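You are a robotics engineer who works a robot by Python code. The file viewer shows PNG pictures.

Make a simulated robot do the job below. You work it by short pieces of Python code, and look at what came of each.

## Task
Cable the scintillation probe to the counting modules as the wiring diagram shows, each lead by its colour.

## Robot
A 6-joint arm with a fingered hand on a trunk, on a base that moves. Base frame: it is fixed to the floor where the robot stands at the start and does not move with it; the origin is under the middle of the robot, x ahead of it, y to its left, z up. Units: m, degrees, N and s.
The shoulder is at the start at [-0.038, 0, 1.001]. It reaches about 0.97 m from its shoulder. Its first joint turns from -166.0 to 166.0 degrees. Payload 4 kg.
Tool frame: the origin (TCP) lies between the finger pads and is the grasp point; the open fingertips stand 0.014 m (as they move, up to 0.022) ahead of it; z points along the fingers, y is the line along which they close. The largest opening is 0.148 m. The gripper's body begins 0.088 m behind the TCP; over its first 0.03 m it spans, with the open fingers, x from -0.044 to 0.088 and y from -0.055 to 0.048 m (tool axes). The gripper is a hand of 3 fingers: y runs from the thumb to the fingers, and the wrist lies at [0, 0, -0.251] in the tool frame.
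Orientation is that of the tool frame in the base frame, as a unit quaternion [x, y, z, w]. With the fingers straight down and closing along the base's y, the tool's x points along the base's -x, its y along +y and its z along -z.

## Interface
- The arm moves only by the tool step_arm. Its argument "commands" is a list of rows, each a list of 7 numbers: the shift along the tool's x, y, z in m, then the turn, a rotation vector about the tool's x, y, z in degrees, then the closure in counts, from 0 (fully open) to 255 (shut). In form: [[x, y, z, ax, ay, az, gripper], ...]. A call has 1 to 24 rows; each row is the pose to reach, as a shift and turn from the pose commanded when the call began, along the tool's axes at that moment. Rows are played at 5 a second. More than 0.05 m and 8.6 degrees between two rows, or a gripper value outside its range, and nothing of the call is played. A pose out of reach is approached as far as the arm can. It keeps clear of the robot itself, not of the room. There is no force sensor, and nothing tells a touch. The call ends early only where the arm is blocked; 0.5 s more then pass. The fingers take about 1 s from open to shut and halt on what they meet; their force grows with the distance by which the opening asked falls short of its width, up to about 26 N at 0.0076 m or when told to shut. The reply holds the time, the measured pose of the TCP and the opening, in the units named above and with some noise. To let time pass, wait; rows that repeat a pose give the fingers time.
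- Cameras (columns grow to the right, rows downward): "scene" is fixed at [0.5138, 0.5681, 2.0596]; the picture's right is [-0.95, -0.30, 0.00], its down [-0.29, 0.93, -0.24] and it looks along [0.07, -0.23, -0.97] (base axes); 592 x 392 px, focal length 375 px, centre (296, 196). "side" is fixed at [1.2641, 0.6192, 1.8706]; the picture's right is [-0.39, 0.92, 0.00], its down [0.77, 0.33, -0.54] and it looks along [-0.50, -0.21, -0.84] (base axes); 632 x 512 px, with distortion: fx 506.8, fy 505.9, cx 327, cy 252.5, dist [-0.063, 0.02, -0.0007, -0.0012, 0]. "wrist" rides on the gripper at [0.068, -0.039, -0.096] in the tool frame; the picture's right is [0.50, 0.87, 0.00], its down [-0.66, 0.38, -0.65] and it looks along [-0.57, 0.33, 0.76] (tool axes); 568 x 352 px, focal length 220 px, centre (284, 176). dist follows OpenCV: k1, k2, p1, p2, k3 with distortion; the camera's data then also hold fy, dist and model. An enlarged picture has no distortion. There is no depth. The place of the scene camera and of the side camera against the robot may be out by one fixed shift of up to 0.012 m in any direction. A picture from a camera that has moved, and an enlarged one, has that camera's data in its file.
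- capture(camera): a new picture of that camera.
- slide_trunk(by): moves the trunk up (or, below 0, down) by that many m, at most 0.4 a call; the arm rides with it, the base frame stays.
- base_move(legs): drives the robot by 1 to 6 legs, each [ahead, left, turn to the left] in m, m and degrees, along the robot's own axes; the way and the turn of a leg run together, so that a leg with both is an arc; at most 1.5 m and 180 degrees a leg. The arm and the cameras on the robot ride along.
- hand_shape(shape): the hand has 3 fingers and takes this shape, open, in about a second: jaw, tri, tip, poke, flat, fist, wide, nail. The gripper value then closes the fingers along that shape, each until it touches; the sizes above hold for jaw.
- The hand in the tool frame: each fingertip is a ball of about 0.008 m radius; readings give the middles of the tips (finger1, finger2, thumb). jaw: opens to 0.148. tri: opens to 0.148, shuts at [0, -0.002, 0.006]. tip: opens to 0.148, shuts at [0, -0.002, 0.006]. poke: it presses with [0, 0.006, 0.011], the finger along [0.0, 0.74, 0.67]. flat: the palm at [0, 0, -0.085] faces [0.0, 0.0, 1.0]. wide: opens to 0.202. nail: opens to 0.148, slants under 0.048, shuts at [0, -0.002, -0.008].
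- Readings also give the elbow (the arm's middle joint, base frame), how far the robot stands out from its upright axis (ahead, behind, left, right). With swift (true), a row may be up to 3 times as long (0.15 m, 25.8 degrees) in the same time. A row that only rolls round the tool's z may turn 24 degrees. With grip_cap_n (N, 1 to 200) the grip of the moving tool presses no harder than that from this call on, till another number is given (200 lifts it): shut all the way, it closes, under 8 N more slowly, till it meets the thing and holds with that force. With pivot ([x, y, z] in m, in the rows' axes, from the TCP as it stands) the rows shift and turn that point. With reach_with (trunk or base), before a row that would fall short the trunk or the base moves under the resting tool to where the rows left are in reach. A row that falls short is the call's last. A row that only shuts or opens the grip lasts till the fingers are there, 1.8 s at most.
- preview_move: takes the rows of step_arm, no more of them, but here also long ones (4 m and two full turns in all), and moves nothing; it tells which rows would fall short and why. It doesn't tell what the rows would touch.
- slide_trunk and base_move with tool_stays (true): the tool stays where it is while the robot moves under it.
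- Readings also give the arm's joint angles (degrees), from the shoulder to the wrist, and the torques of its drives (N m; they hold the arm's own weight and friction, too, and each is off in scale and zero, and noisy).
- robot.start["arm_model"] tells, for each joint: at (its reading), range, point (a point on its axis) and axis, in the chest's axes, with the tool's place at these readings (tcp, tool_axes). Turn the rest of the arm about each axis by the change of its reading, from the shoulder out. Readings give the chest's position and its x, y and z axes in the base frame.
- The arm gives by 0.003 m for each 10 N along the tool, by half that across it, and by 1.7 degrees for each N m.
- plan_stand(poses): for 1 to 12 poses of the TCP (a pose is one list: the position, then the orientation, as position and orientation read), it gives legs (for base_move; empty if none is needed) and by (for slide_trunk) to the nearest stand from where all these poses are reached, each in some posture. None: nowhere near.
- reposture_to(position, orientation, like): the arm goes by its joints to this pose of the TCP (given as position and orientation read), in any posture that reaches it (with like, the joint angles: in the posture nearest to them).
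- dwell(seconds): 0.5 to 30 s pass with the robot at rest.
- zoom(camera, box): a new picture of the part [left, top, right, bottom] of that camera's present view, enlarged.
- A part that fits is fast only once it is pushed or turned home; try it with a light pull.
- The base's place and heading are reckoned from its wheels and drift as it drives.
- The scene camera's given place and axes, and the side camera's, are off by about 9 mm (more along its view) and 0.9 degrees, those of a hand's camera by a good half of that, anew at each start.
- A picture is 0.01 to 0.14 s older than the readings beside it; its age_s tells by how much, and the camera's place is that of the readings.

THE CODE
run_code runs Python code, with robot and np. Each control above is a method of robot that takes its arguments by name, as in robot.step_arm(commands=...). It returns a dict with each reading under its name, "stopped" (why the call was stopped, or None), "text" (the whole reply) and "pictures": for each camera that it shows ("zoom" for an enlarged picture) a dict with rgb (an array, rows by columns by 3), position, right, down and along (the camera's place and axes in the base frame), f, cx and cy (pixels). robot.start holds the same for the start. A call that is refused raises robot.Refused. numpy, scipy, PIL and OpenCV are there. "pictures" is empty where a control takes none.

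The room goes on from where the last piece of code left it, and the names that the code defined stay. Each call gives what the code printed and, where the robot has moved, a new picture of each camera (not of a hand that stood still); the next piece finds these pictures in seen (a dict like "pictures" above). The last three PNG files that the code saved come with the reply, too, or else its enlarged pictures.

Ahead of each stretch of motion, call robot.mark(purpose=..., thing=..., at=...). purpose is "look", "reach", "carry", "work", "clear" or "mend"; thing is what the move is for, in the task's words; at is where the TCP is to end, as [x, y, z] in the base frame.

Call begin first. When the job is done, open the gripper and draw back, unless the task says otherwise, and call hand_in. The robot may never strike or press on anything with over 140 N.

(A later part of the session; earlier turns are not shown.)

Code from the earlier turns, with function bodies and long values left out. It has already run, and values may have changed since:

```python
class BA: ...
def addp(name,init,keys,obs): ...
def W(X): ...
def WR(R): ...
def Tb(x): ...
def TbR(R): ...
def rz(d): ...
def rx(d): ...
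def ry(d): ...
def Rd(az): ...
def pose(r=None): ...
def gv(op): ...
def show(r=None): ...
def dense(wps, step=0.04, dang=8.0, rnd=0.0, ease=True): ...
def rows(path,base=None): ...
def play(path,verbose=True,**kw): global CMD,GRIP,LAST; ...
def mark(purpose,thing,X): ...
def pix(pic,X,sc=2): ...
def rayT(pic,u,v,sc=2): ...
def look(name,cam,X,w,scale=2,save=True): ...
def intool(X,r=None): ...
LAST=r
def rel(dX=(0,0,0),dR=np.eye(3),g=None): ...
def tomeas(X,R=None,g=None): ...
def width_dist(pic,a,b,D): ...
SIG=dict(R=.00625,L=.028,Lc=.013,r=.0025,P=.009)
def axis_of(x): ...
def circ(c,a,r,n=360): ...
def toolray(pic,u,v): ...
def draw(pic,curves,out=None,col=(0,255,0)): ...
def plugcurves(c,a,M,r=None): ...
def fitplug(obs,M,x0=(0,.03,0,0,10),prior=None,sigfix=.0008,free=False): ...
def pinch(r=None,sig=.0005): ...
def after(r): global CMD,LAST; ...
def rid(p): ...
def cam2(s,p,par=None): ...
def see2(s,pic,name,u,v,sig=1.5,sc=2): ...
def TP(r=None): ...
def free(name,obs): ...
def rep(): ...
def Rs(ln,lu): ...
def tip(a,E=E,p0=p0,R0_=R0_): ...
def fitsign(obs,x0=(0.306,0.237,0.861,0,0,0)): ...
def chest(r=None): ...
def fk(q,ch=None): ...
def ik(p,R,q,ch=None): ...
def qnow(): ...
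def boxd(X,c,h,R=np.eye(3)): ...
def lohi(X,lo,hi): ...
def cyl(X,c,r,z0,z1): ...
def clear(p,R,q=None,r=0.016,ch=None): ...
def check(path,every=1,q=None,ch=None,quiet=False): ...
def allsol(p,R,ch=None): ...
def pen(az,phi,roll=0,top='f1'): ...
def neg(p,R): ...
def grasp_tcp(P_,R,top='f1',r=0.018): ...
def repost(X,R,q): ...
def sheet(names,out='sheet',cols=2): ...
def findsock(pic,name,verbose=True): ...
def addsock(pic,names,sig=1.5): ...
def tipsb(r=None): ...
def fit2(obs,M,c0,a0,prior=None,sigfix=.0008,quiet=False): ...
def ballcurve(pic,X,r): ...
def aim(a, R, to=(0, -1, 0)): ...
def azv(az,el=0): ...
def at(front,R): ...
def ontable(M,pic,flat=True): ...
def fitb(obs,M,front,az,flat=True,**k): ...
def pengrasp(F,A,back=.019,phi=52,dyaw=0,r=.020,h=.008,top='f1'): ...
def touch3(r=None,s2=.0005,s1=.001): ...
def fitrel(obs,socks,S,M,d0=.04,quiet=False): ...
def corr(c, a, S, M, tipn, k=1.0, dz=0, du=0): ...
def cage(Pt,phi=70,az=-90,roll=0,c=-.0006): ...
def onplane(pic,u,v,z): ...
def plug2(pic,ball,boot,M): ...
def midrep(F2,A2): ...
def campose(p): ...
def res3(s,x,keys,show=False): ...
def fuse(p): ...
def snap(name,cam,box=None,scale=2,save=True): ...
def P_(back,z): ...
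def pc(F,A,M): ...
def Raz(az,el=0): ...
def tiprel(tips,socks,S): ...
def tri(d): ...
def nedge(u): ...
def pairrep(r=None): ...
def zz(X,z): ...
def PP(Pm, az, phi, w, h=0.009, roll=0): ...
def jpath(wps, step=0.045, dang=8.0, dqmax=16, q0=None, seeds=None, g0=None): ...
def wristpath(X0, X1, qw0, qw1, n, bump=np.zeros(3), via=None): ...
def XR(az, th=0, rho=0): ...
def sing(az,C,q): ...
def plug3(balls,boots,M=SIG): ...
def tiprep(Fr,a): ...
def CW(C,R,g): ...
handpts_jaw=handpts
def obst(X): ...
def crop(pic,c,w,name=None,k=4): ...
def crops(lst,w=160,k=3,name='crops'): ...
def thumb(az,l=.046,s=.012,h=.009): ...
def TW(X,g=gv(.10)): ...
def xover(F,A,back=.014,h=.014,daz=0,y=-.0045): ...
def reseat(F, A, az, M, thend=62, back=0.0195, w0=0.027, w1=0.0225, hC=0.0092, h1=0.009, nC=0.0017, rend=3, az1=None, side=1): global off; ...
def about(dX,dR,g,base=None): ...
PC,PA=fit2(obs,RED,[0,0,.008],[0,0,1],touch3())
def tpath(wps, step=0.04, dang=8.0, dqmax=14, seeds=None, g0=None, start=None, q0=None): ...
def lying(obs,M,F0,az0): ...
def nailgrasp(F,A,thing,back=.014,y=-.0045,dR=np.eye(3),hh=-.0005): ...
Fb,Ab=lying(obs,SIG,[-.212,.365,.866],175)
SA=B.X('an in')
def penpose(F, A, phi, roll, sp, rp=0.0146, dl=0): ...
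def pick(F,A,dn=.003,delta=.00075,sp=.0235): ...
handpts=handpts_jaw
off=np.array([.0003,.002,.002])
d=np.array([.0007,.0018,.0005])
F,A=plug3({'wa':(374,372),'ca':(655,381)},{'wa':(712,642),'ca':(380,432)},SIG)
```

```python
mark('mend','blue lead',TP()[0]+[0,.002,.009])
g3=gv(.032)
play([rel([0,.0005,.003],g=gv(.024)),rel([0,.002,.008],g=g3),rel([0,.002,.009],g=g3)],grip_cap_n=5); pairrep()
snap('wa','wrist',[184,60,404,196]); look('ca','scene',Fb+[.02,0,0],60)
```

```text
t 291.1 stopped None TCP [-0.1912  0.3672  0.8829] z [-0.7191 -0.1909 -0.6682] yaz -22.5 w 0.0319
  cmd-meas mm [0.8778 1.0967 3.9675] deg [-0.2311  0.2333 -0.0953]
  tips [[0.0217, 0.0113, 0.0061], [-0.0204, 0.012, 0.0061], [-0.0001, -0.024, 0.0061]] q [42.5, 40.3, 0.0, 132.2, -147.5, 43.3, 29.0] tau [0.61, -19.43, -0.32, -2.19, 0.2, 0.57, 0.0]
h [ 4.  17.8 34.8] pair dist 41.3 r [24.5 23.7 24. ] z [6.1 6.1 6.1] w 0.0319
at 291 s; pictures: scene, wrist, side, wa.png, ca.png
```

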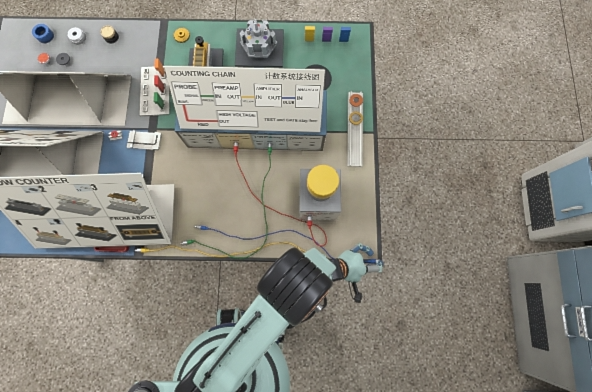

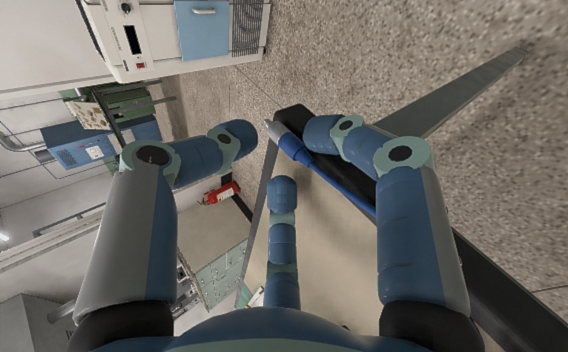

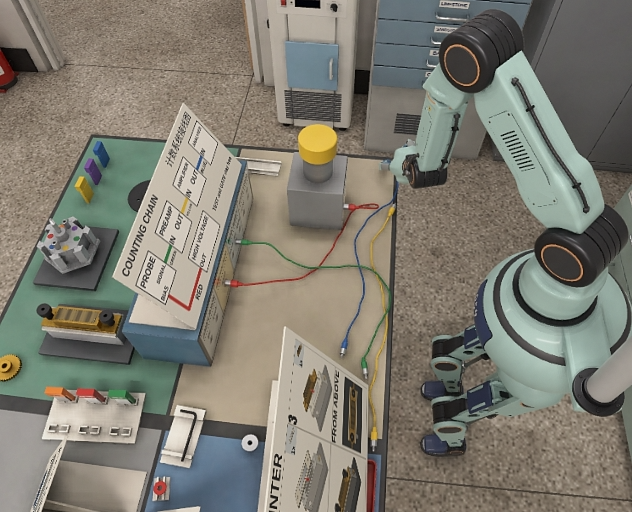

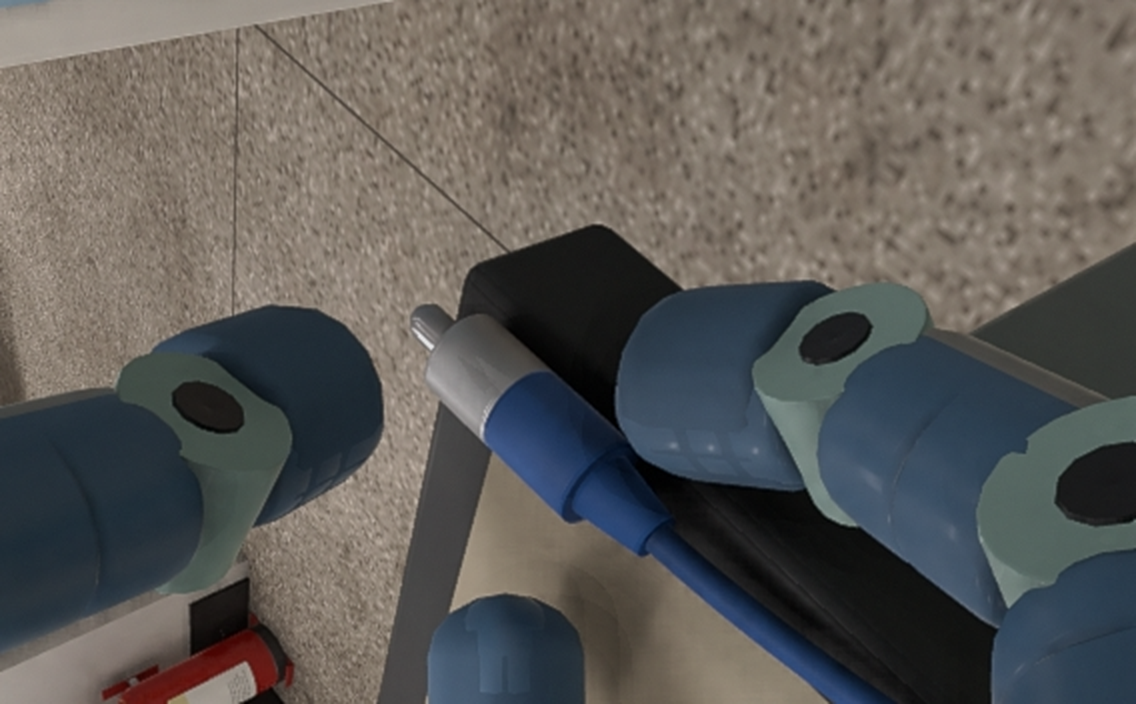

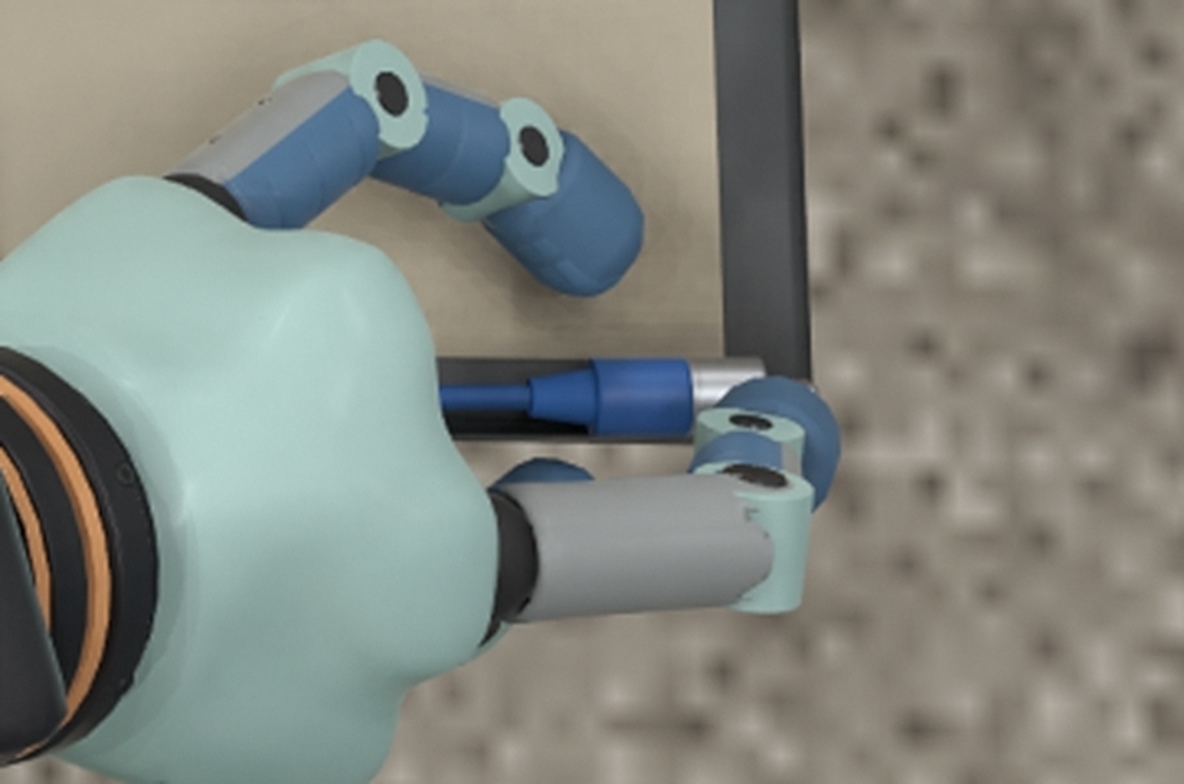

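```python
obs=[('wa','ball',429,323),('wa','front',450,330),('wa','front',470,316),('wa','col',495,402),('wa','col',525,376),('wa','rear',583,476),('wa','rear',610,452),('wa','body',455,410),('wa','body',525,350),('wa','body',540,491),('wa','body',590,408),
('ca','body',640,360),('ca','body',640,434),('ca','body',730,358),('ca','col',691,395)]
Fb,Ab=lying(obs,SIG,[-.218,.364,.866],-178)
for s in (0,.012,.0272): x=Fb-Ab*s; print(s,x.round(4),'inboard %.1f'%((nedge(x[0])-x[1])*1e3))
CJ=np.array([0,0,.006])
def XJ(az,th=0,rho=0): return XR(az,th,rho)@rz(120)
def xjpose(F,A,th,rho,sc=.0205,y0=.006):
    az=np.degrees(np.arctan2(A[1],A[0])); R=XJ(az,th,rho); y=XR(az,th,rho)[:,1]
    return F-A*sc+y*y0-R@CJ,R
def handX(r1,r2,rt):
    H=[handpts_jaw(r) for r in (r1,r2,rt)]; P_=H[0][0].copy(); P_[13:26]=H[1][0][13:26]; P_[26:39]=H[2][0][26:39]; return P_,H[0][1],H[0][2]
def clearX(X,R,rr,q=None):
    global handpts
    o=handpts; handpts=lambda r: handX(*rr); c=clear(X,R,q); handpts=o; return c
for al,gap in ((64,.0088),(62,.0088),(60,.0038),(58,.0038),(55,0),(52,0),(50,0)):
    for rho in (-78,-72,-66):
        X,R=xjpose(SA+[0,gap,0],np.array([0,-1.,0]),90-al,0,.0215); 
        M_=ry(-rho); X=SA+M_@(X-SA); R=M_@R
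        c=clearX(X,R,(.014,.020,.015)); print(al,gap,rho,R[:,2].round(2),{k:c[k] for k in ('table','bin','probe')})
```

```text
tool: front [ 1.8 -7.5 31.4] axis [-0.08  -0.693  0.716] | bench front [-0.218   0.3646  0.8658] tip [-0.2268  0.3644  0.8659] az -179.2 el 0.5
 res [-0.6  1.6 -0.6 -1.7 -0.9  0.2 -0.5  0.3  0.6 -2.7 -1.8 -3.6 -1.2 -1.3 -1.6  0.2 -0.1  1.1 -0.6  0.  -1.5  0.8]
   f1 along -32.8 dist 17.8 height -2.1
   f2 along -29.9 dist 24.9 height 11.7
   th along -6.5 dist 29.5 height 28.5
0 [-0.218   0.3646  0.8658] inboard 4.8
0.012 [-0.206   0.3647  0.8657] inboard 4.7
0.0272 [-0.1908  0.3649  0.8656] inboard 4.6
64 0.0088 -78 [-0.88 -0.44 -0.19] {'table': (10, 'f150'), 'bin': (1, 'f270'), 'probe': (5, 'f30')}
64 0.0088 -72 [-0.85 -0.44 -0.28] {'table': (15, 'f150'), 'bin': (1, 'f270'), 'probe': (4, 'f30')}
64 0.0088 -66 [-0.82 -0.44 -0.37] {'table': (21, 'f150'), 'bin': (1, 'f270'), 'probe': (3, 'f30')}
62 0.0088 -78 [-0.86 -0.47 -0.18] {'table': (10, 'f150'), 'bin': (3, 'f270'), 'probe': (2, 'f30')}
62 0.0088 -72 [-0.84 -0.47 -0.27] {'table': (15, 'f150'), 'bin': (3, 'f270'), 'probe': (2, 'f30')}
62 0.0088 -66 [-0.81 -0.47 -0.36] {'table': (21, 'f150'), 'bin': (3, 'f270'), 'probe': (0, 'f30')}
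60 0.0038 -78 [-0.85 -0.5  -0.18] {'table': (10, 'f150'), 'bin': (0, 'f270'), 'probe': (5, 'f30')}
60 0.0038 -72 [-0.82 -0.5  -0.27] {'table': (15, 'f150'), 'bin': (0, 'f270'), 'probe': (4, 'f30')}
60 0.0038 -66 [-0.79 -0.5  -0.35] {'table': (20, 'f150'), 'bin': (0, 'f270'), 'probe': (2, 'f30')}
58 0.0038 -78 [-0.83 -0.53 -0.18] {'table': (9, 'f150'), 'bin': (3, 'f270'), 'probe': (4, 'f30')}
58 0.0038 -72 [-0.81 -0.53 -0.26] {'table': (15, 'f150'), 'bin': (3, 'f270'), 'probe': (1, 'f30')}
58 0.0038 -66 [-0.77 -0.53 -0.34] {'table': (20, 'f150'), 'bin': (3, 'f270'), 'probe': (-1, 'f30')}
55 0 -78 [-0.8  -0.57 -0.17] {'table': (9, 'f150'), 'bin': (2, 'f270'), 'probe': (2, 'f30')}
55 0 -72 [-0.78 -0.57 -0.25] {'table': (14, 'f150'), 'bin': (2, 'f270'), 'probe': (1, 'f30')}
55 0 -66 [-0.75 -0.57 -0.33] {'table': (19, 'f150'), 'bin': (2, 'f270'), 'probe': (0, 'f30')}
52 0 -78 [-0.77 -0.62 -0.16] {'table': (9, 'f150'), 'bin': (3, 'f270'), 'probe': (-2, 'f30')}
52 0 -72 [-0.75 -0.62 -0.24] {'table': (14, 'f150'), 'bin': (3, 'f270'), 'probe': (-2, 'f30')}
52 0 -66 [-0.72 -0.62 -0.32] {'table': (19, 'f150'), 'bin': (3, 'f270'), 'probe': (-5, 'f30')}
50 0 -78 [-0.75 -0.64 -0.16] {'table': (9, 'f150'), 'bin': (3, 'f270'), 'probe': (-4, 'f30')}
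50 0 -72 [-0.73 -0.64 -0.24] {'table': (13, 'f150'), 'bin': (3, 'f270'), 'probe': (-4, 'f30')}
50 0 -66 [-0.7  -0.64 -0.31] {'table': (18, 'f150'), 'bin': (3, 'f270'), 'probe': (-8, 'f30')}
at 291 s; pictures: none, as the robot has not moved
```

```python
Ah=Ab.copy(); Ah[2]=0; Ah/=np.linalg.norm(Ah); Fh=Fb.copy(); Fh[2]=.86625
for th,rho in ((11,9),(11,11),(10,13),(12,14)):
    XG,RG=xjpose(Fh,Ah,th,rho,.0205,.0055)
    for rr in ((.022,.022,.022),(.0135,.0198,.0175)):
        T=np.array([[.866*rr[0],.5*rr[0],.006],[-.866*rr[1],.5*rr[1],.006],[0,-rr[2],.006]])@RG.T+XG; v=T-Fh; s=v@Ah
        print(th,rho,'h',((T[:,2]-.86)*1e3).round(1),'outboard',((T[:,1]-nedge(-.19))*1e3).round(1),'s',(s*1e3).round(1),'dist',(np.linalg.norm(v-np.outer(s,Ah),axis=1)*1e3).round(1))
    for sd in ([50,38,112,-150,-10,50],[50,38,112,-100,10,0],[50,38,112,10,10,-124]):
        q,e=ik(XG,RG,sd); print('   ',q.round(0),round(e,5))
print(sing(-179,Fh,qnow()))
XA,RA=xjpose(SA+[0,.0088,0],np.array([0,-1.,0]),27,0,.0215); M_=ry(77); XA=SA+M_@(XA-SA); RA=M_@RA
for sd in ([6,58,102,-125,65,-65],[6,58,102,55,-65,115]): print(ik(XA,RA,sd)[0].round(0))
```

```text
11 9 h [0.1 8.8 7.3] outboard [ 11.3 -20.9  12. ] s [-39.2 -20.5  -1.8] dist [16.9 16.5 16.9]
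11 9 h [2.1 8.5 6.9] outboard [  7.3 -18.8   9.7] s [-32.  -20.5  -5.6] dist [12.5 14.3 14.5]
    [  56.   38.  114. -152.  -12.   39.] 0.0
    [  56.   38.  114.   28.   12. -140.] 0.0
    [  56.   38.  114.   28.   12. -140.] 0.0
11 11 h [-0.5  9.4  6.7] outboard [ 11.1 -20.8  12. ] s [-39.2 -20.5  -1.8] dist [16.9 16.5 16.9]
11 11 h [1.7 9.  6.4] outboard [  7.1 -18.7   9.7] s [-32.  -20.5  -5.6] dist [12.5 14.3 14.5]
    [  57.   38.  115. -140.  -12.   27.] 1e-05
    [  57.   38.  115.   40.   12. -153.] 0.0
    [  57.   38.  115.   40.   12. -153.] 0.0
10 13 h [-0.7 10.   5.8] outboard [ 10.9 -20.7  11.9] s [-39.3 -20.5  -1.7] dist [16.8 16.5 16.8]
10 13 h [1.5 9.5 5.6] outboard [  7.  -18.6   9.6] s [-32.  -20.5  -5.6] dist [12.4 14.3 14.5]
    [  58.   38.  115. -129.  -13.   16.] 0.0
    [  58.   38.  115. -129.  -13.   16.] 0.0
    [  58.   38.  115.   50.   13. -164.] 0.0
12 14 h [-1.6 10.2  6.1] outboard [ 10.7 -20.7  12.1] s [-39.1 -20.5  -1.9] dist [17.  16.5 17. ]
12 14 h [0.9 9.7 5.9] outboard [  6.8 -18.5   9.7] s [-31.9 -20.5  -5.7] dist [12.5 14.3 14.6]
    [  58.   37.  117. -116.  -11.    2.] 0.0
    [  58.   37.  117. -116.  -11.    2.] 1e-05
    [  58.   37.  117.   64.   11. -178.] 0.0
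[19.9429  9.58  ]
[   1.   59.   92. -112.   69.  -75.]
[  1.  59.  92.  68. -69. 105.]
at 291 s; pictures: none, as the robot has not moved
```

```python
def plugclear(path,F,A,r):
    H_,Rr,Nm=handpts(r); worst=(9,)
    for i,(X,R,g) in enumerate(path):
        P_=X-off+H_@R.T; v=P_-F; s=v@A; rad=np.linalg.norm(v-np.outer(s,A),axis=1)
        d=np.min([np.hypot(np.maximum(rad-rr,0),np.maximum(np.maximum(s-a_,b_-s),0)) for rr,a_,b_ in ((.00625,0,-.0272),(.0025,.0088,0),(.004,-.0272,-.0374),(.0023,-.0374,-.09))],axis=0)-Rr
        j=d.argmin()
        if d[j]<worst[0]: worst=(d[j],i,Nm[j],j)
    print('plug clearance %.1f'%(worst[0]*1e3),worst[1:])
off=np.array([.0008,.002,.0025])
XG,RG=xjpose(Fh,Ah,11,11,.0205,.0062); qG,_=ik(XG,RG,[57,38,115,-140,-12,27])
wps=[(XG+off+[0,.001,.012],RG,g3),(XG+off+[0,0,.003],RG,g3)]
path=tpath(wps,step=.012,dang=7,seeds={0:qG},dqmax=10); check(path,1); plugclear(path,Fh,Ah,.024)
```

```text
0 [-0.191  0.369  0.887] [  44.   38.  132. -148.   39.   29.] dq 5 
1 [-0.192  0.37   0.887] [  46.   36.  130. -148.   29.   29.] dq 10 
2 [-0.193  0.372  0.887] [  48.   35.  127. -147.   19.   30.] dq 10 
3 [-0.193  0.373  0.887] [  51.   34.  124. -147.   10.   30.] dq 10 
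4 [-0.194  0.374  0.887] [  53.   34.  121. -147.    0.   30.] dq 9 
5 [-0.195  0.375  0.886] [  56.   35.  118. -145.   -8.   30.] dq 9 
6 [-0.196  0.375  0.882] [  57.   36.  116. -142.  -13.   29.] dq 4 
7 [-0.196  0.374  0.876] [  57.   37.  116. -141.  -12.   27.] dq 1 
rows 8 max dq 10 {'table': (6, 'tip', 7), 'bin': (335, 'f150', 0), 'diag': (356, 'f150', 0), 'probe': (103, 'f150', 0), 'sign': (421, 'wrist', 0)}
plug clearance 4.0 (0, 'tip', np.int64(0))
at 291 s; pictures: none, as the robot has not moved
```

```python
for dq_ in (11,12,9,8.5):
    path=tpath(wps,step=.012,dang=8,seeds={0:qG},dqmax=dq_); q=qnow(); j6=[]
    for X,R,g in path: q,_=ik(X,R,q); j6.append(q[4])
    if np.abs(j6).min()>3: break
print(np.round(j6))
mark('reach','blue lead',XG)
play(path); pairrep(); tiprep(Fh,Ah); print('left',((XG-TP()[0])*1e3).round(1))
snap('wa','wrist',[184,60,404,196]); look('sa','side',Fh,70)
for s in (.0063,0,-.012,-.0272,-.0374): print(s,pix('wa',Fh+Ah*s).round(0),pix('sa',Fh+Ah*s).round(0))
```

```text
[ 40.  32.  24.  16.   8.  -0.  -8. -13. -12.]
t 293.3 stopped None TCP [-0.196   0.3712  0.873 ] z [-0.1891 -0.1863 -0.9641] yaz -30.6 w 0.0318
  cmd-meas mm [0.3577 2.8456 3.3485] deg [-0.2461 -0.0818 -0.1789]
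  tips [[0.021, 0.0124, 0.0055], [-0.0204, 0.012, 0.0061], [-0.0001, -0.024, 0.0061]] q [56.8, 37.2, 0.0, 114.8, -142.5, -12.1, 29.0] tau [1.06, -22.02, -0.32, -3.74, 0.25, 0.21, 0.03]
h [ 1.5 11.5  8.8] pair dist 41.3 r [24.4 23.7 24. ] z [5.5 6.1 6.1] w 0.0318
   f1 along -41.8 dist 17.1 angle -164
   f2 along -21.2 dist 18.8 angle 16
   th along -0.4 dist 17.8 angle 172
left [-0.4  0.8 -2.2]
0.0063 [283. 500.] [634. 484.]
0 [332. 506.] [633. 513.]
-0.012 [426. 516.] [631. 571.]
-0.0272 [549. 530.] [629. 644.]
-0.0374 [634. 539.] [628. 693.]
at 293 s; pictures: scene, wrist, side, wa.png, sa.png
```

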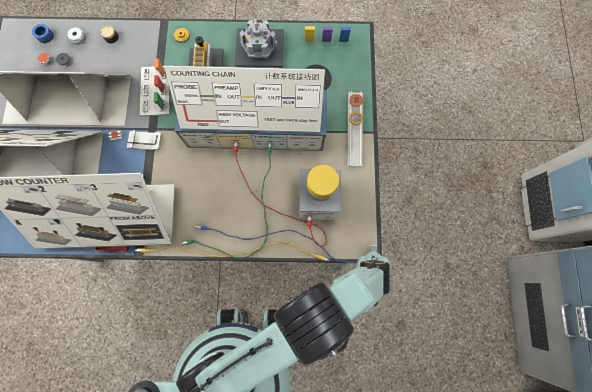

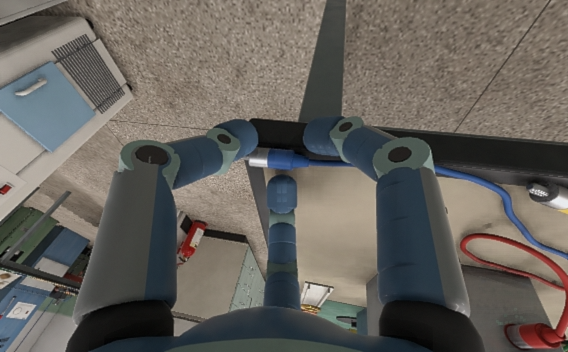

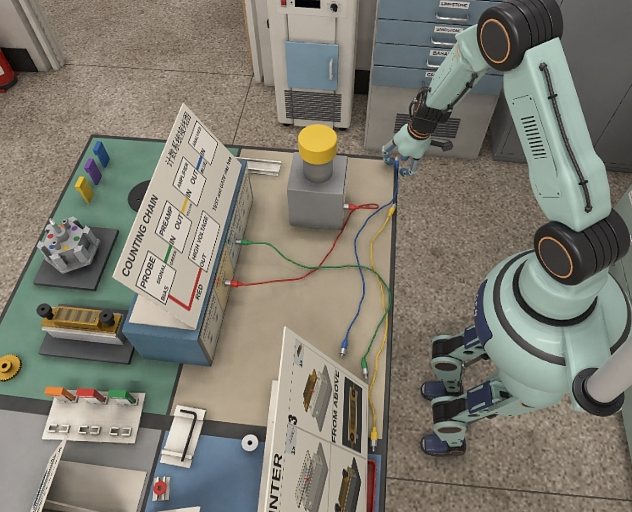

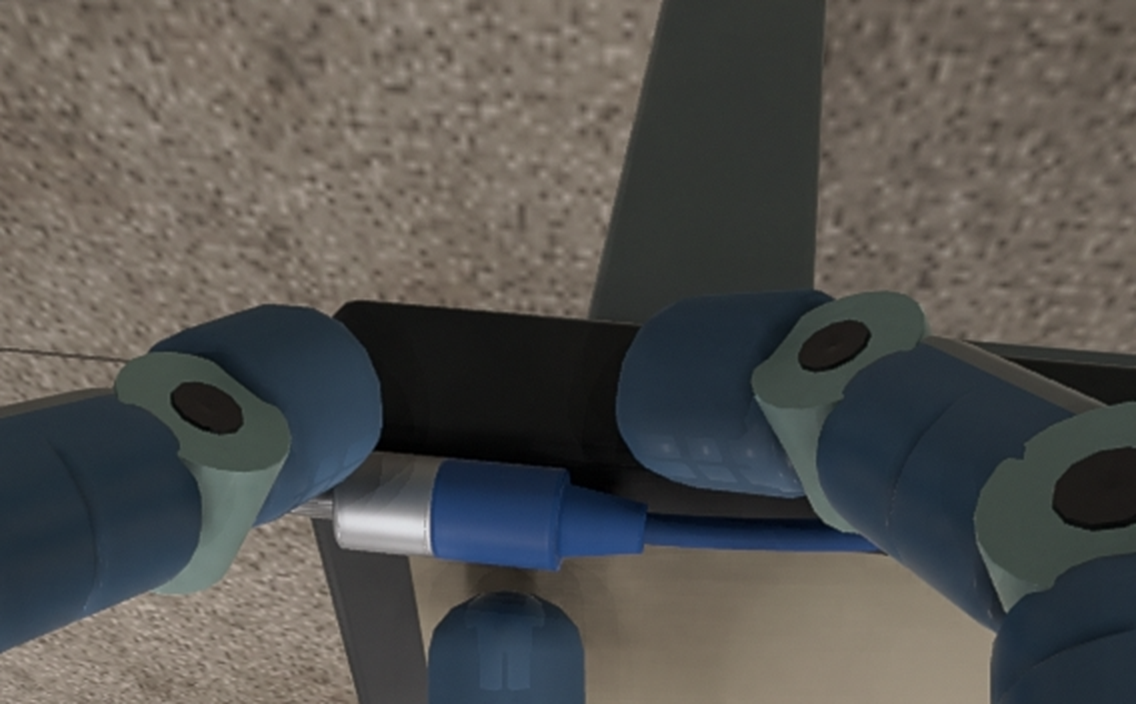

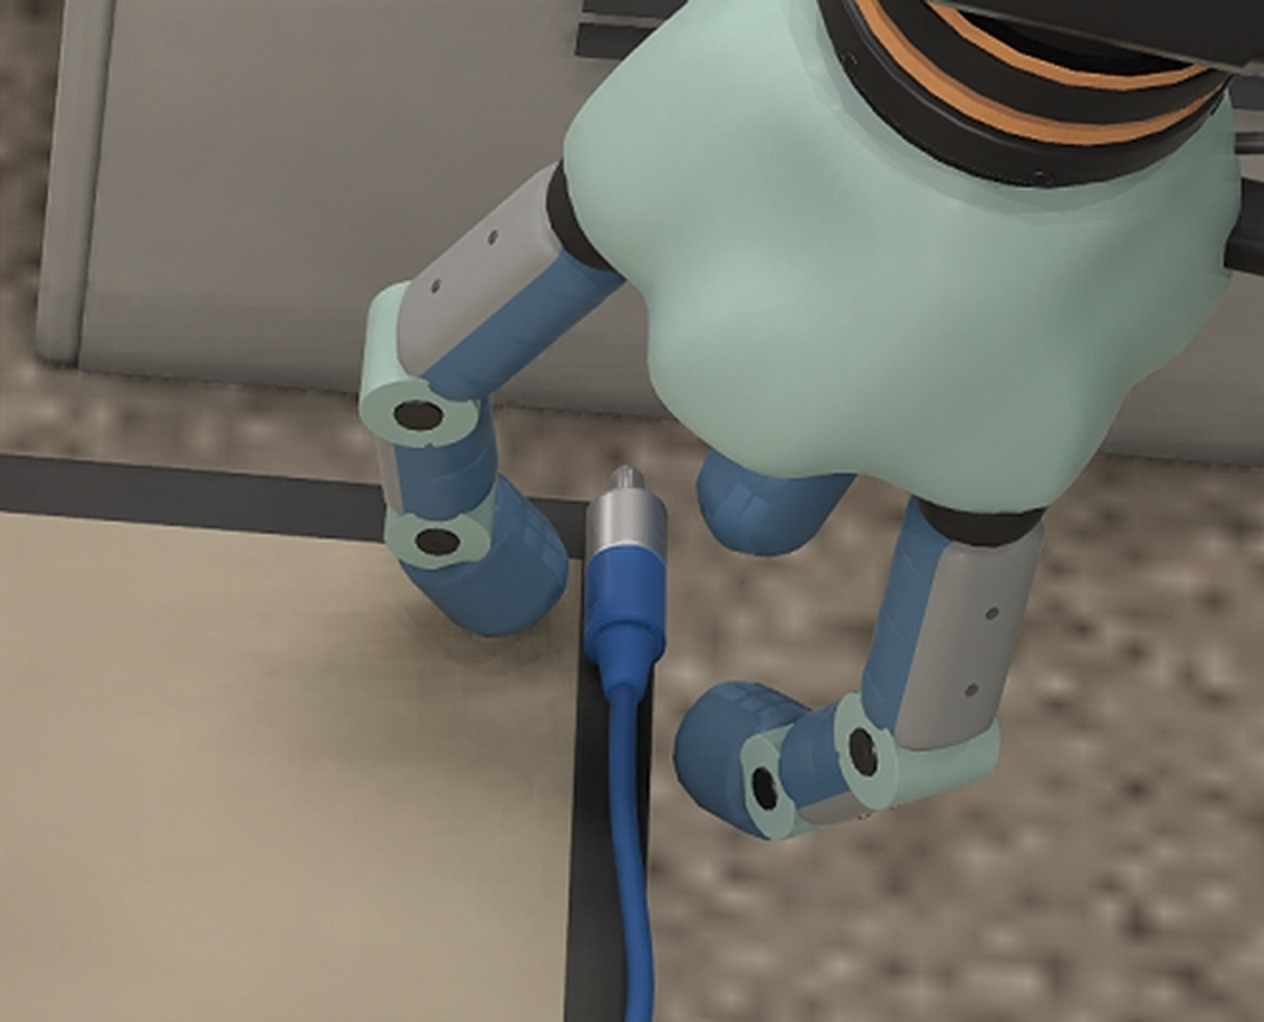

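```python
d=np.array([.0005,.0009,-.0029])
play([rel(d*.7),rel(d),rel(d,g=255),rel(d,g=255),rel(d,g=255)],grip_cap_n=5); pairrep(); tiprep(Fh,Ah)
snap('wa','wrist',[204,90,364,189]); look('sa','side',Fh,60)
```

```text
t 295.3 stopped None TCP [-0.1957  0.3717  0.8729] z [-0.1796 -0.1891 -0.9654] yaz -30.5 w 0.0098
  cmd-meas mm [0.6129 3.2983 0.5485] deg [-0.0925  0.4648 -0.2466]
  tips [[0.0078, 0.0032, 0.005], [-0.016, 0.0096, 0.0068], [0.0002, -0.0102, 0.005]] q [57.0, 37.4, 0.0, 114.8, -141.0, -12.5, 27.4] tau [1.31, -18.73, -0.31, -2.91, 0.05, 0.1, -0.01]
h [5.9 9.8 8.6] pair dist 25.6 r [ 8.4 18.7 10.2] z [5.  6.8 5. ] w 0.0098
   f1 along -28.0 dist 10.7 angle -178
   f2 along -21.4 dist 13.3 angle 16
   th along -12.8 dist 11.6 angle 168
at 295 s; pictures: scene, wrist, side, wa.png, sa.png
```

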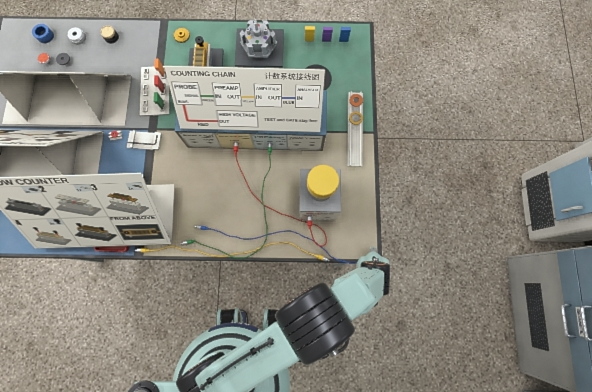

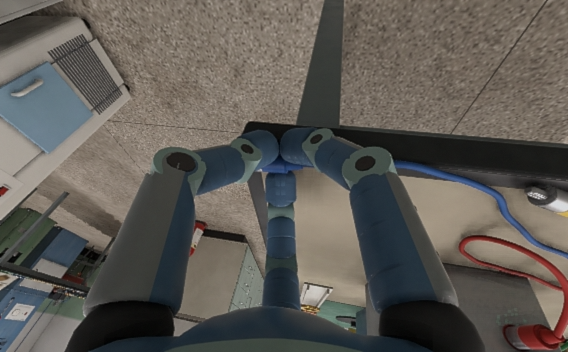

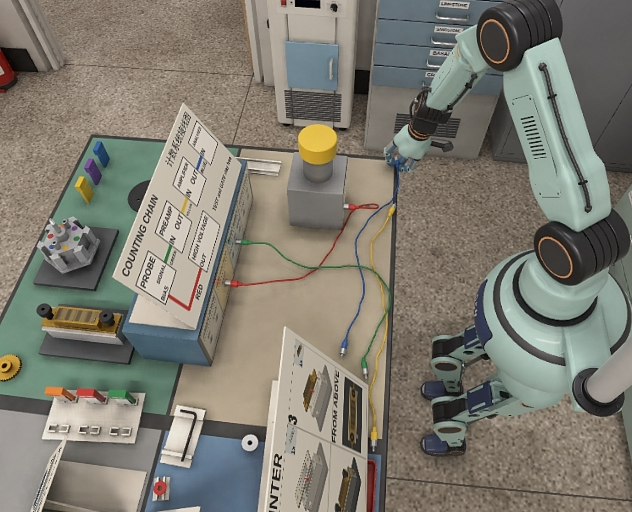

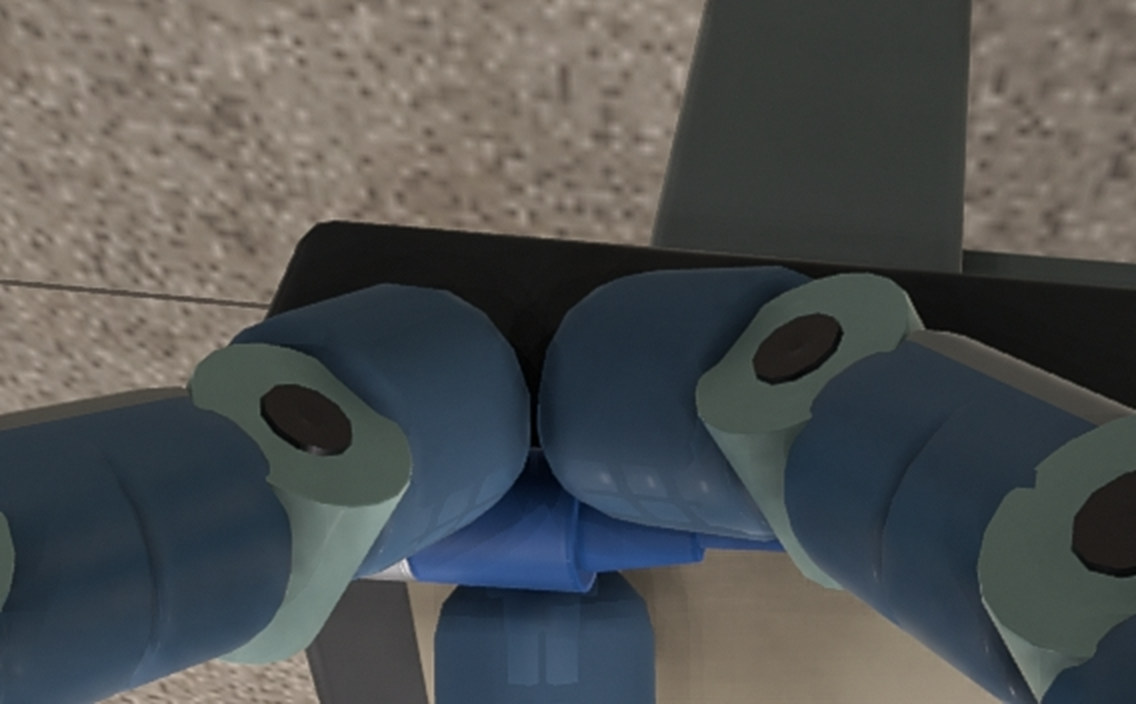

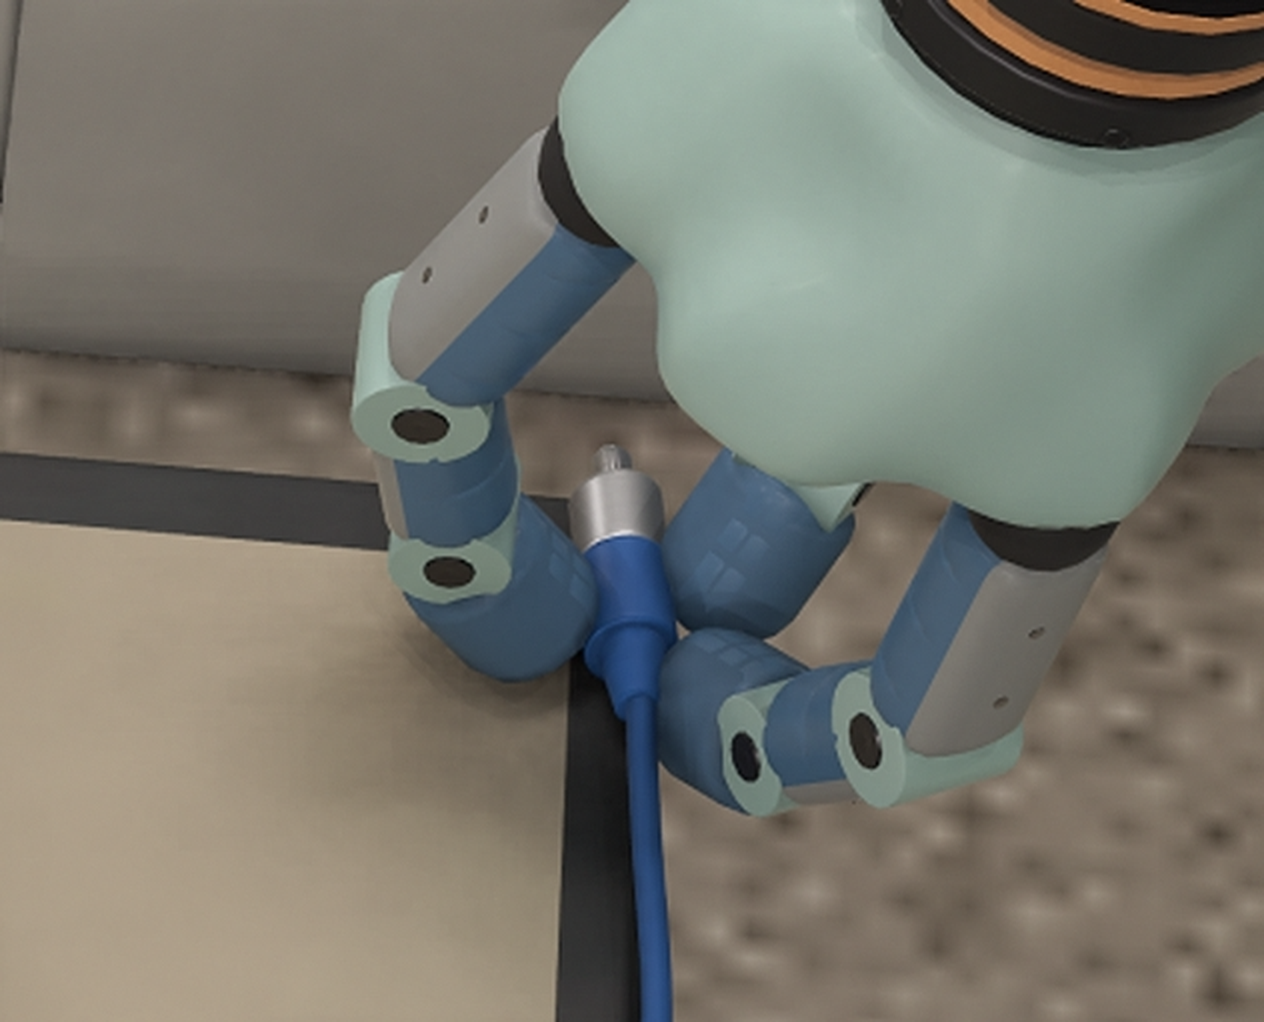

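```python
mark('carry','blue lead',SA+[0,.03,0])
play([rel([0,0,.005]),rel([.001,-.002,.012]),rel([.003,-.008,.020]),rel([.005,-.014,.026])]); pairrep()
p,R=TP(); snap('wa','wrist',[204,90,364,189]); look('sa','side',p,60); look('ca','scene',p,60)
```

```text
t 296.7 stopped None TCP [-0.1901  0.3585  0.8973] z [-0.1811 -0.1854 -0.9658] yaz -30.5 w 0.0094
  cmd-meas mm [-0.0065  2.4786  2.1485] deg [-0.3043  0.3828 -0.2184]
  tips [[0.008, 0.0039, 0.0052], [-0.0156, 0.0087, 0.0066], [0.0002, -0.0102, 0.005]] q [55.4, 34.4, 0.0, 114.2, -151.3, -15.0, 39.4] tau [1.02, -20.6, -0.21, -3.99, 0.32, 0.11, -0.02]
h [30.  34.3 33.1] pair dist 24.7 r [ 8.9 17.9 10.2] z [5.2 6.6 5. ] w 0.0094
at 297 s; pictures: scene, wrist, side, wa.png, sa.png, ca.png
```

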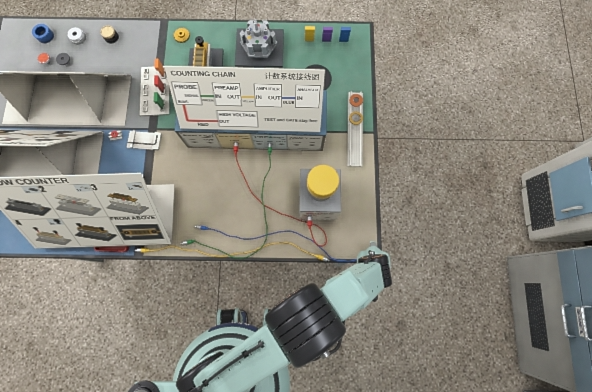

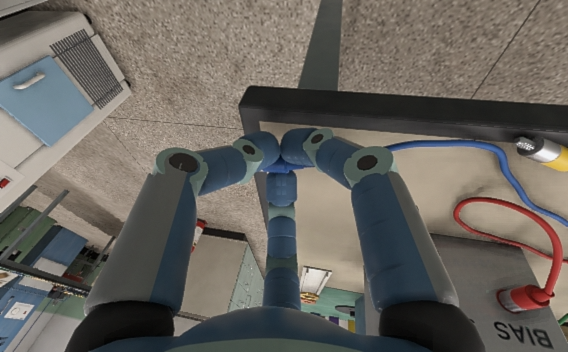

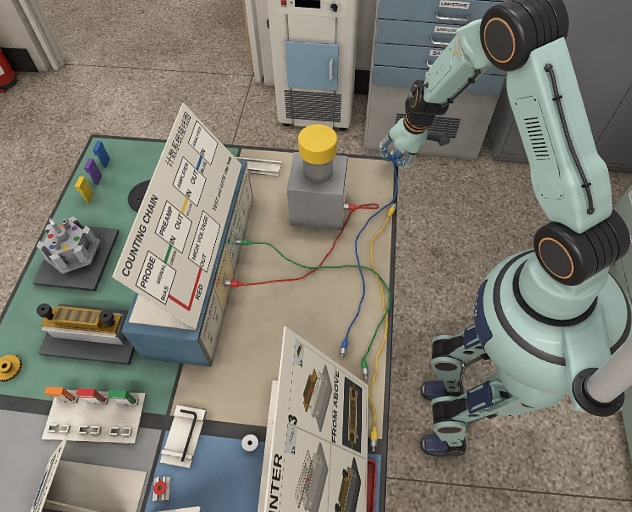

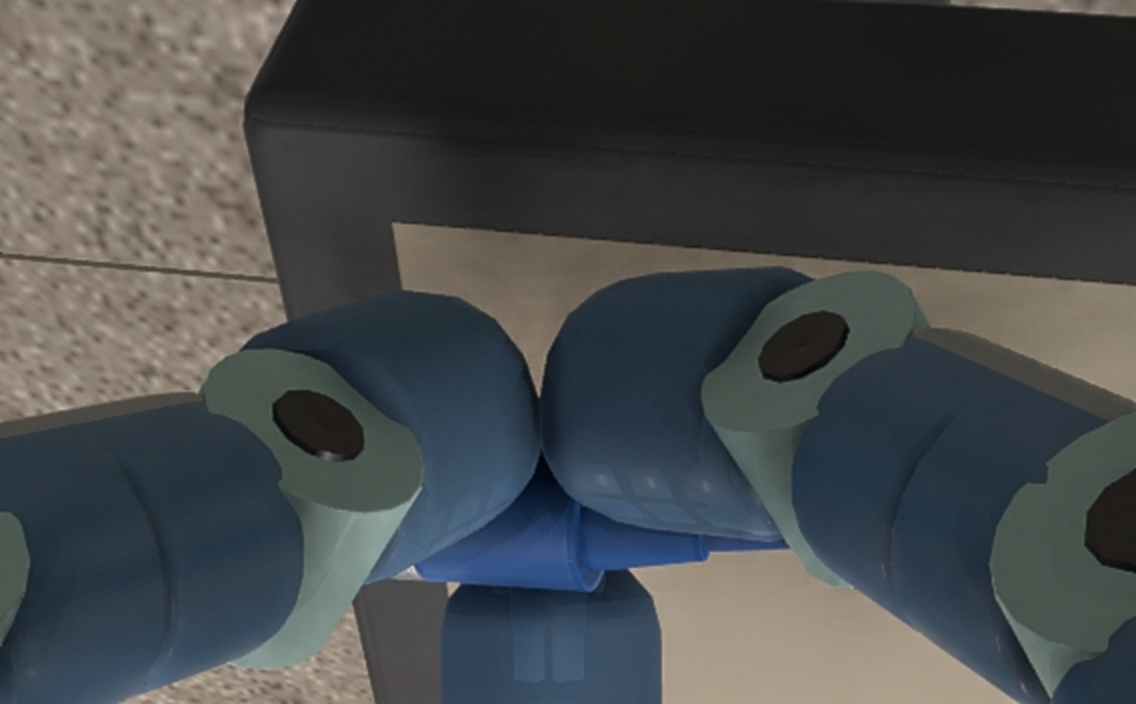

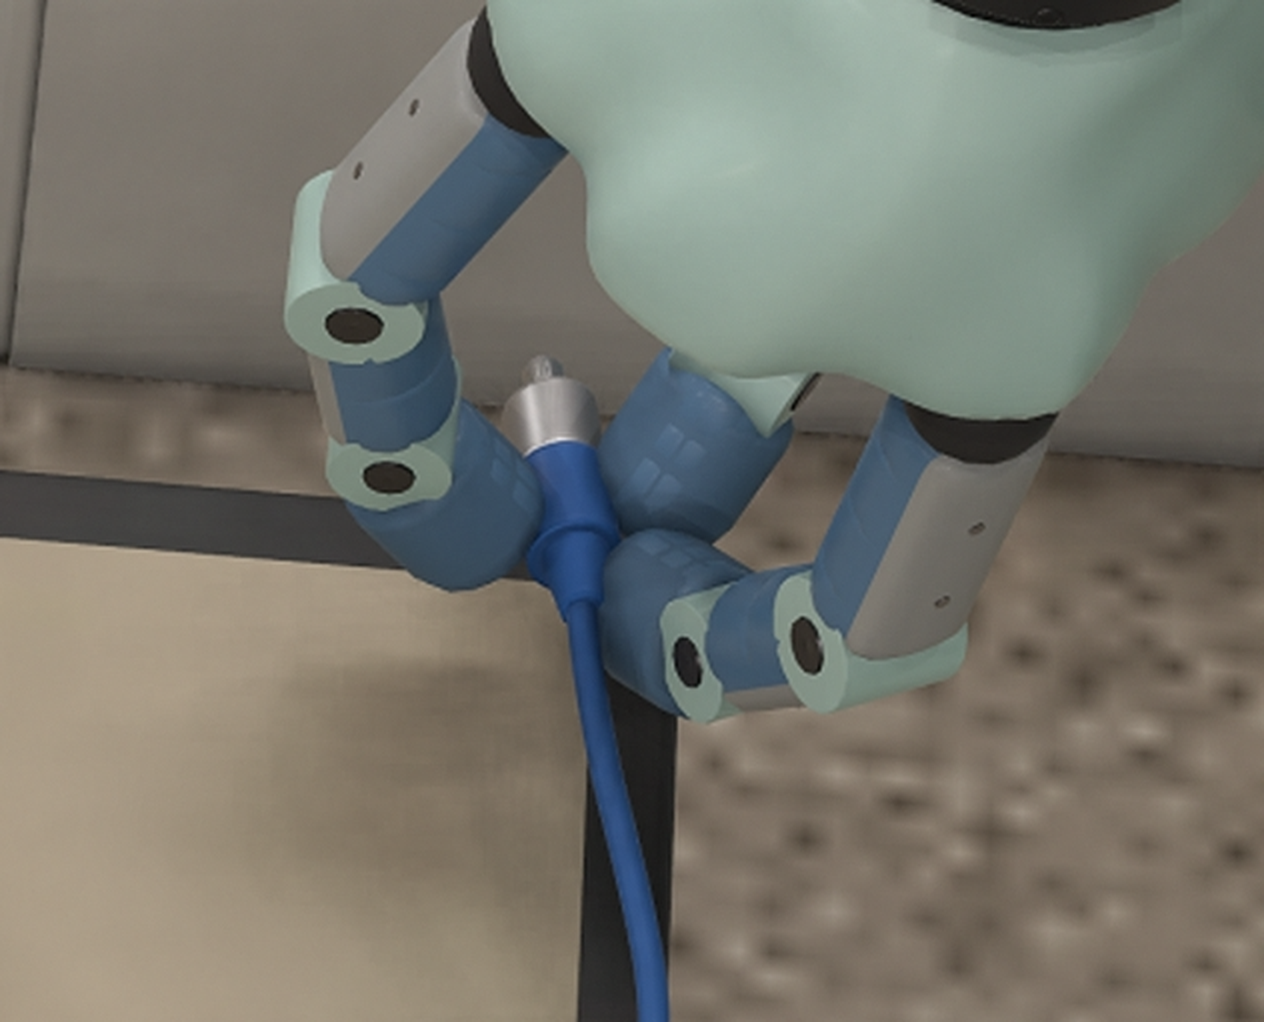

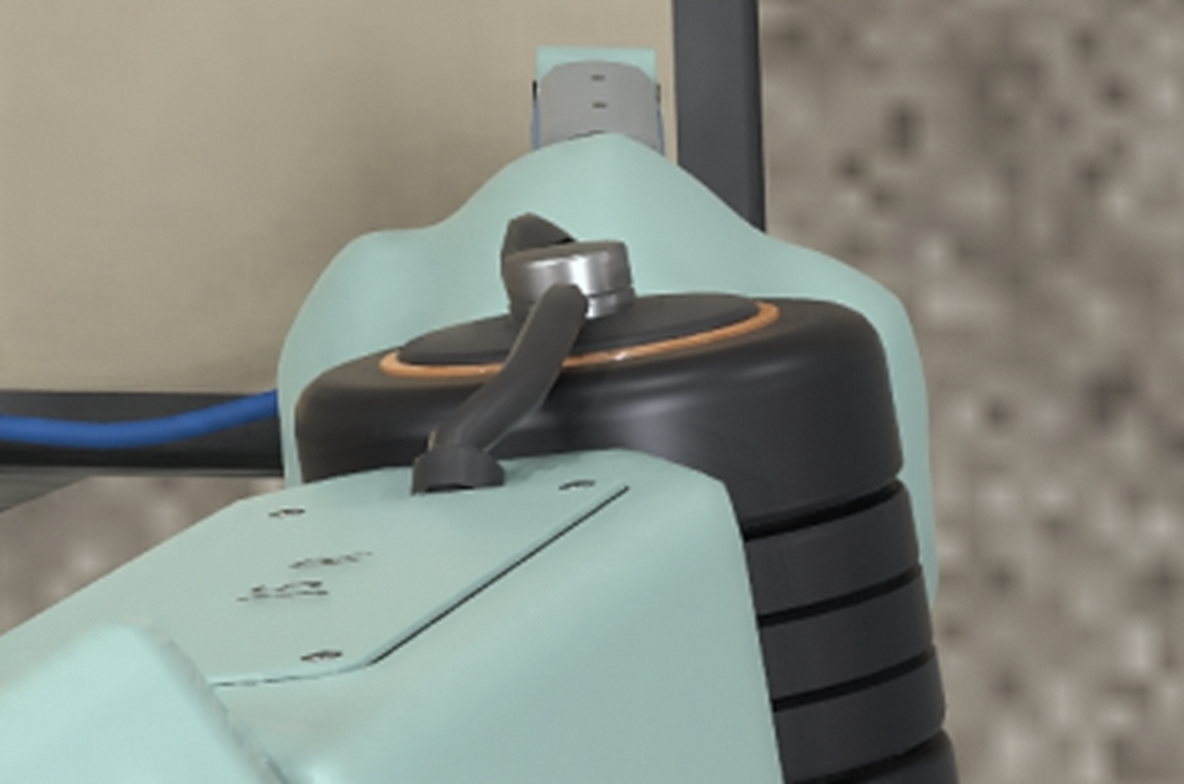

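```python
crops([('wa',(560,550)),('sa',(565,480))],w=320,k=2)
obs=[('sa','ball',542,374),('sa','body',504,420),('sa','body',599,415),('sa','body',615,520),('sa','body',530,560),('sa','front',548,378),('sa','col',560,442),('sa','rear',570,524),('sa','rear',540,585),
('wa','body',450,583),('wa','body',570,590),('wa','rear',568,550),('wa','rear',571,515),('wa','col',412,574)]
p,R=TP()
PC,PA=fit2(obs,SIG,R.T@(np.array([-.214,.352,.892])-p),R.T@azv(-170),touch3(s2=.001,s1=0))
print('boot end',pix('wa',p+R@(PC-PA*.0374)),pix('sa',p+R@(PC-PA*.0374)),'angle to z',np.degrees(np.arccos(PA[2])))
```

```text
Traceback (most recent call last):
  File "code258", line 1, in <module>
    crops([('wa',(560,550)),('sa',(565,480))],w=320,k=2)
    ~~~~~^^^^^^^^^^^^^^^^^^^^^^^^^^^^^^^^^^^^^^^^^^^^^^^
  File "code194", line 11, in crops
    Image.fromarray(np.hstack([crop(p_,c_,w,k=k) for p_,c_ in lst])).save(name+'.png')
                    ~~~~~~~~~^^^^^^^^^^^^^^^^^^^^^^^^^^^^^^^^^^^^^^
ValueError: all the input array dimensions except for the concatenation axis must match exactly, but along dimension 0, the array at index 0 has size 628 and the array at index 1 has size 640
at 297 s; pictures: none, as the robot has not moved
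```

```python
obs=[('sa','ball',542,374),('sa','body',504,420),('sa','body',599,415),('sa','body',615,520),('sa','body',530,560),('sa','front',548,378),('sa','col',560,442),('sa','rear',570,524),('sa','rear',540,585),
('wa','body',450,583),('wa','body',570,590),('wa','rear',568,550),('wa','rear',571,515),('wa','col',412,574)]
p,R=TP()
PC,PA=fit2(obs,SIG,R.T@(np.array([-.214,.352,.892])-p),R.T@azv(-170),touch3(s2=.001,s1=0))
print('boot end',pix('wa',p+R@(PC-PA*.0374)),pix('sa',p+R@(PC-PA*.0374)),'angle to z',np.degrees(np.arccos(PA[2])))
for t in np.array(LAST['fingertips']):
    v=t-PC; v=v-PA*(v@PA); zz=np.array([0,0,1.])-PA*PA[2]; zz/=np.linalg.norm(zz); print('toward tips %.1f lateral %.1f'%(v@zz*1e3,v@np.cross(zz,PA)*1e3))
crops([('wa',(560,540)),('sa',(565,480))],w=300,k=2)
```

```text
tool: front [-18.9 -15.4  13.4] axis [-0.598 -0.763  0.244] | bench front [-0.2151  0.348   0.8904] tip [-0.2237  0.3465  0.89  ] az -170.7 el -2.1
 res [ 1.3  0.4  0.5 -0.9 -0.3 -1.8 -1.4 -1.  -0.7  0.1 -0.2 -0.3  0.4  1.  -0.6 -0.3 -0.3 -0.2 -0.2 -0.2]
   f1 along -32.8 dist 9.3 height -1.3
   f2 along -22.0 dist 12.3 height 3.4
   th along -17.4 dist 12.6 height 2.3
boot end [705.738  521.1418] [586.0422 611.7187] angle to z 75.88240719178765
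toward tips -0.2 lateral 9.3
toward tips -1.5 lateral -12.2
toward tips -4.3 lateral 11.9
at 297 s; pictures: crops.png
```

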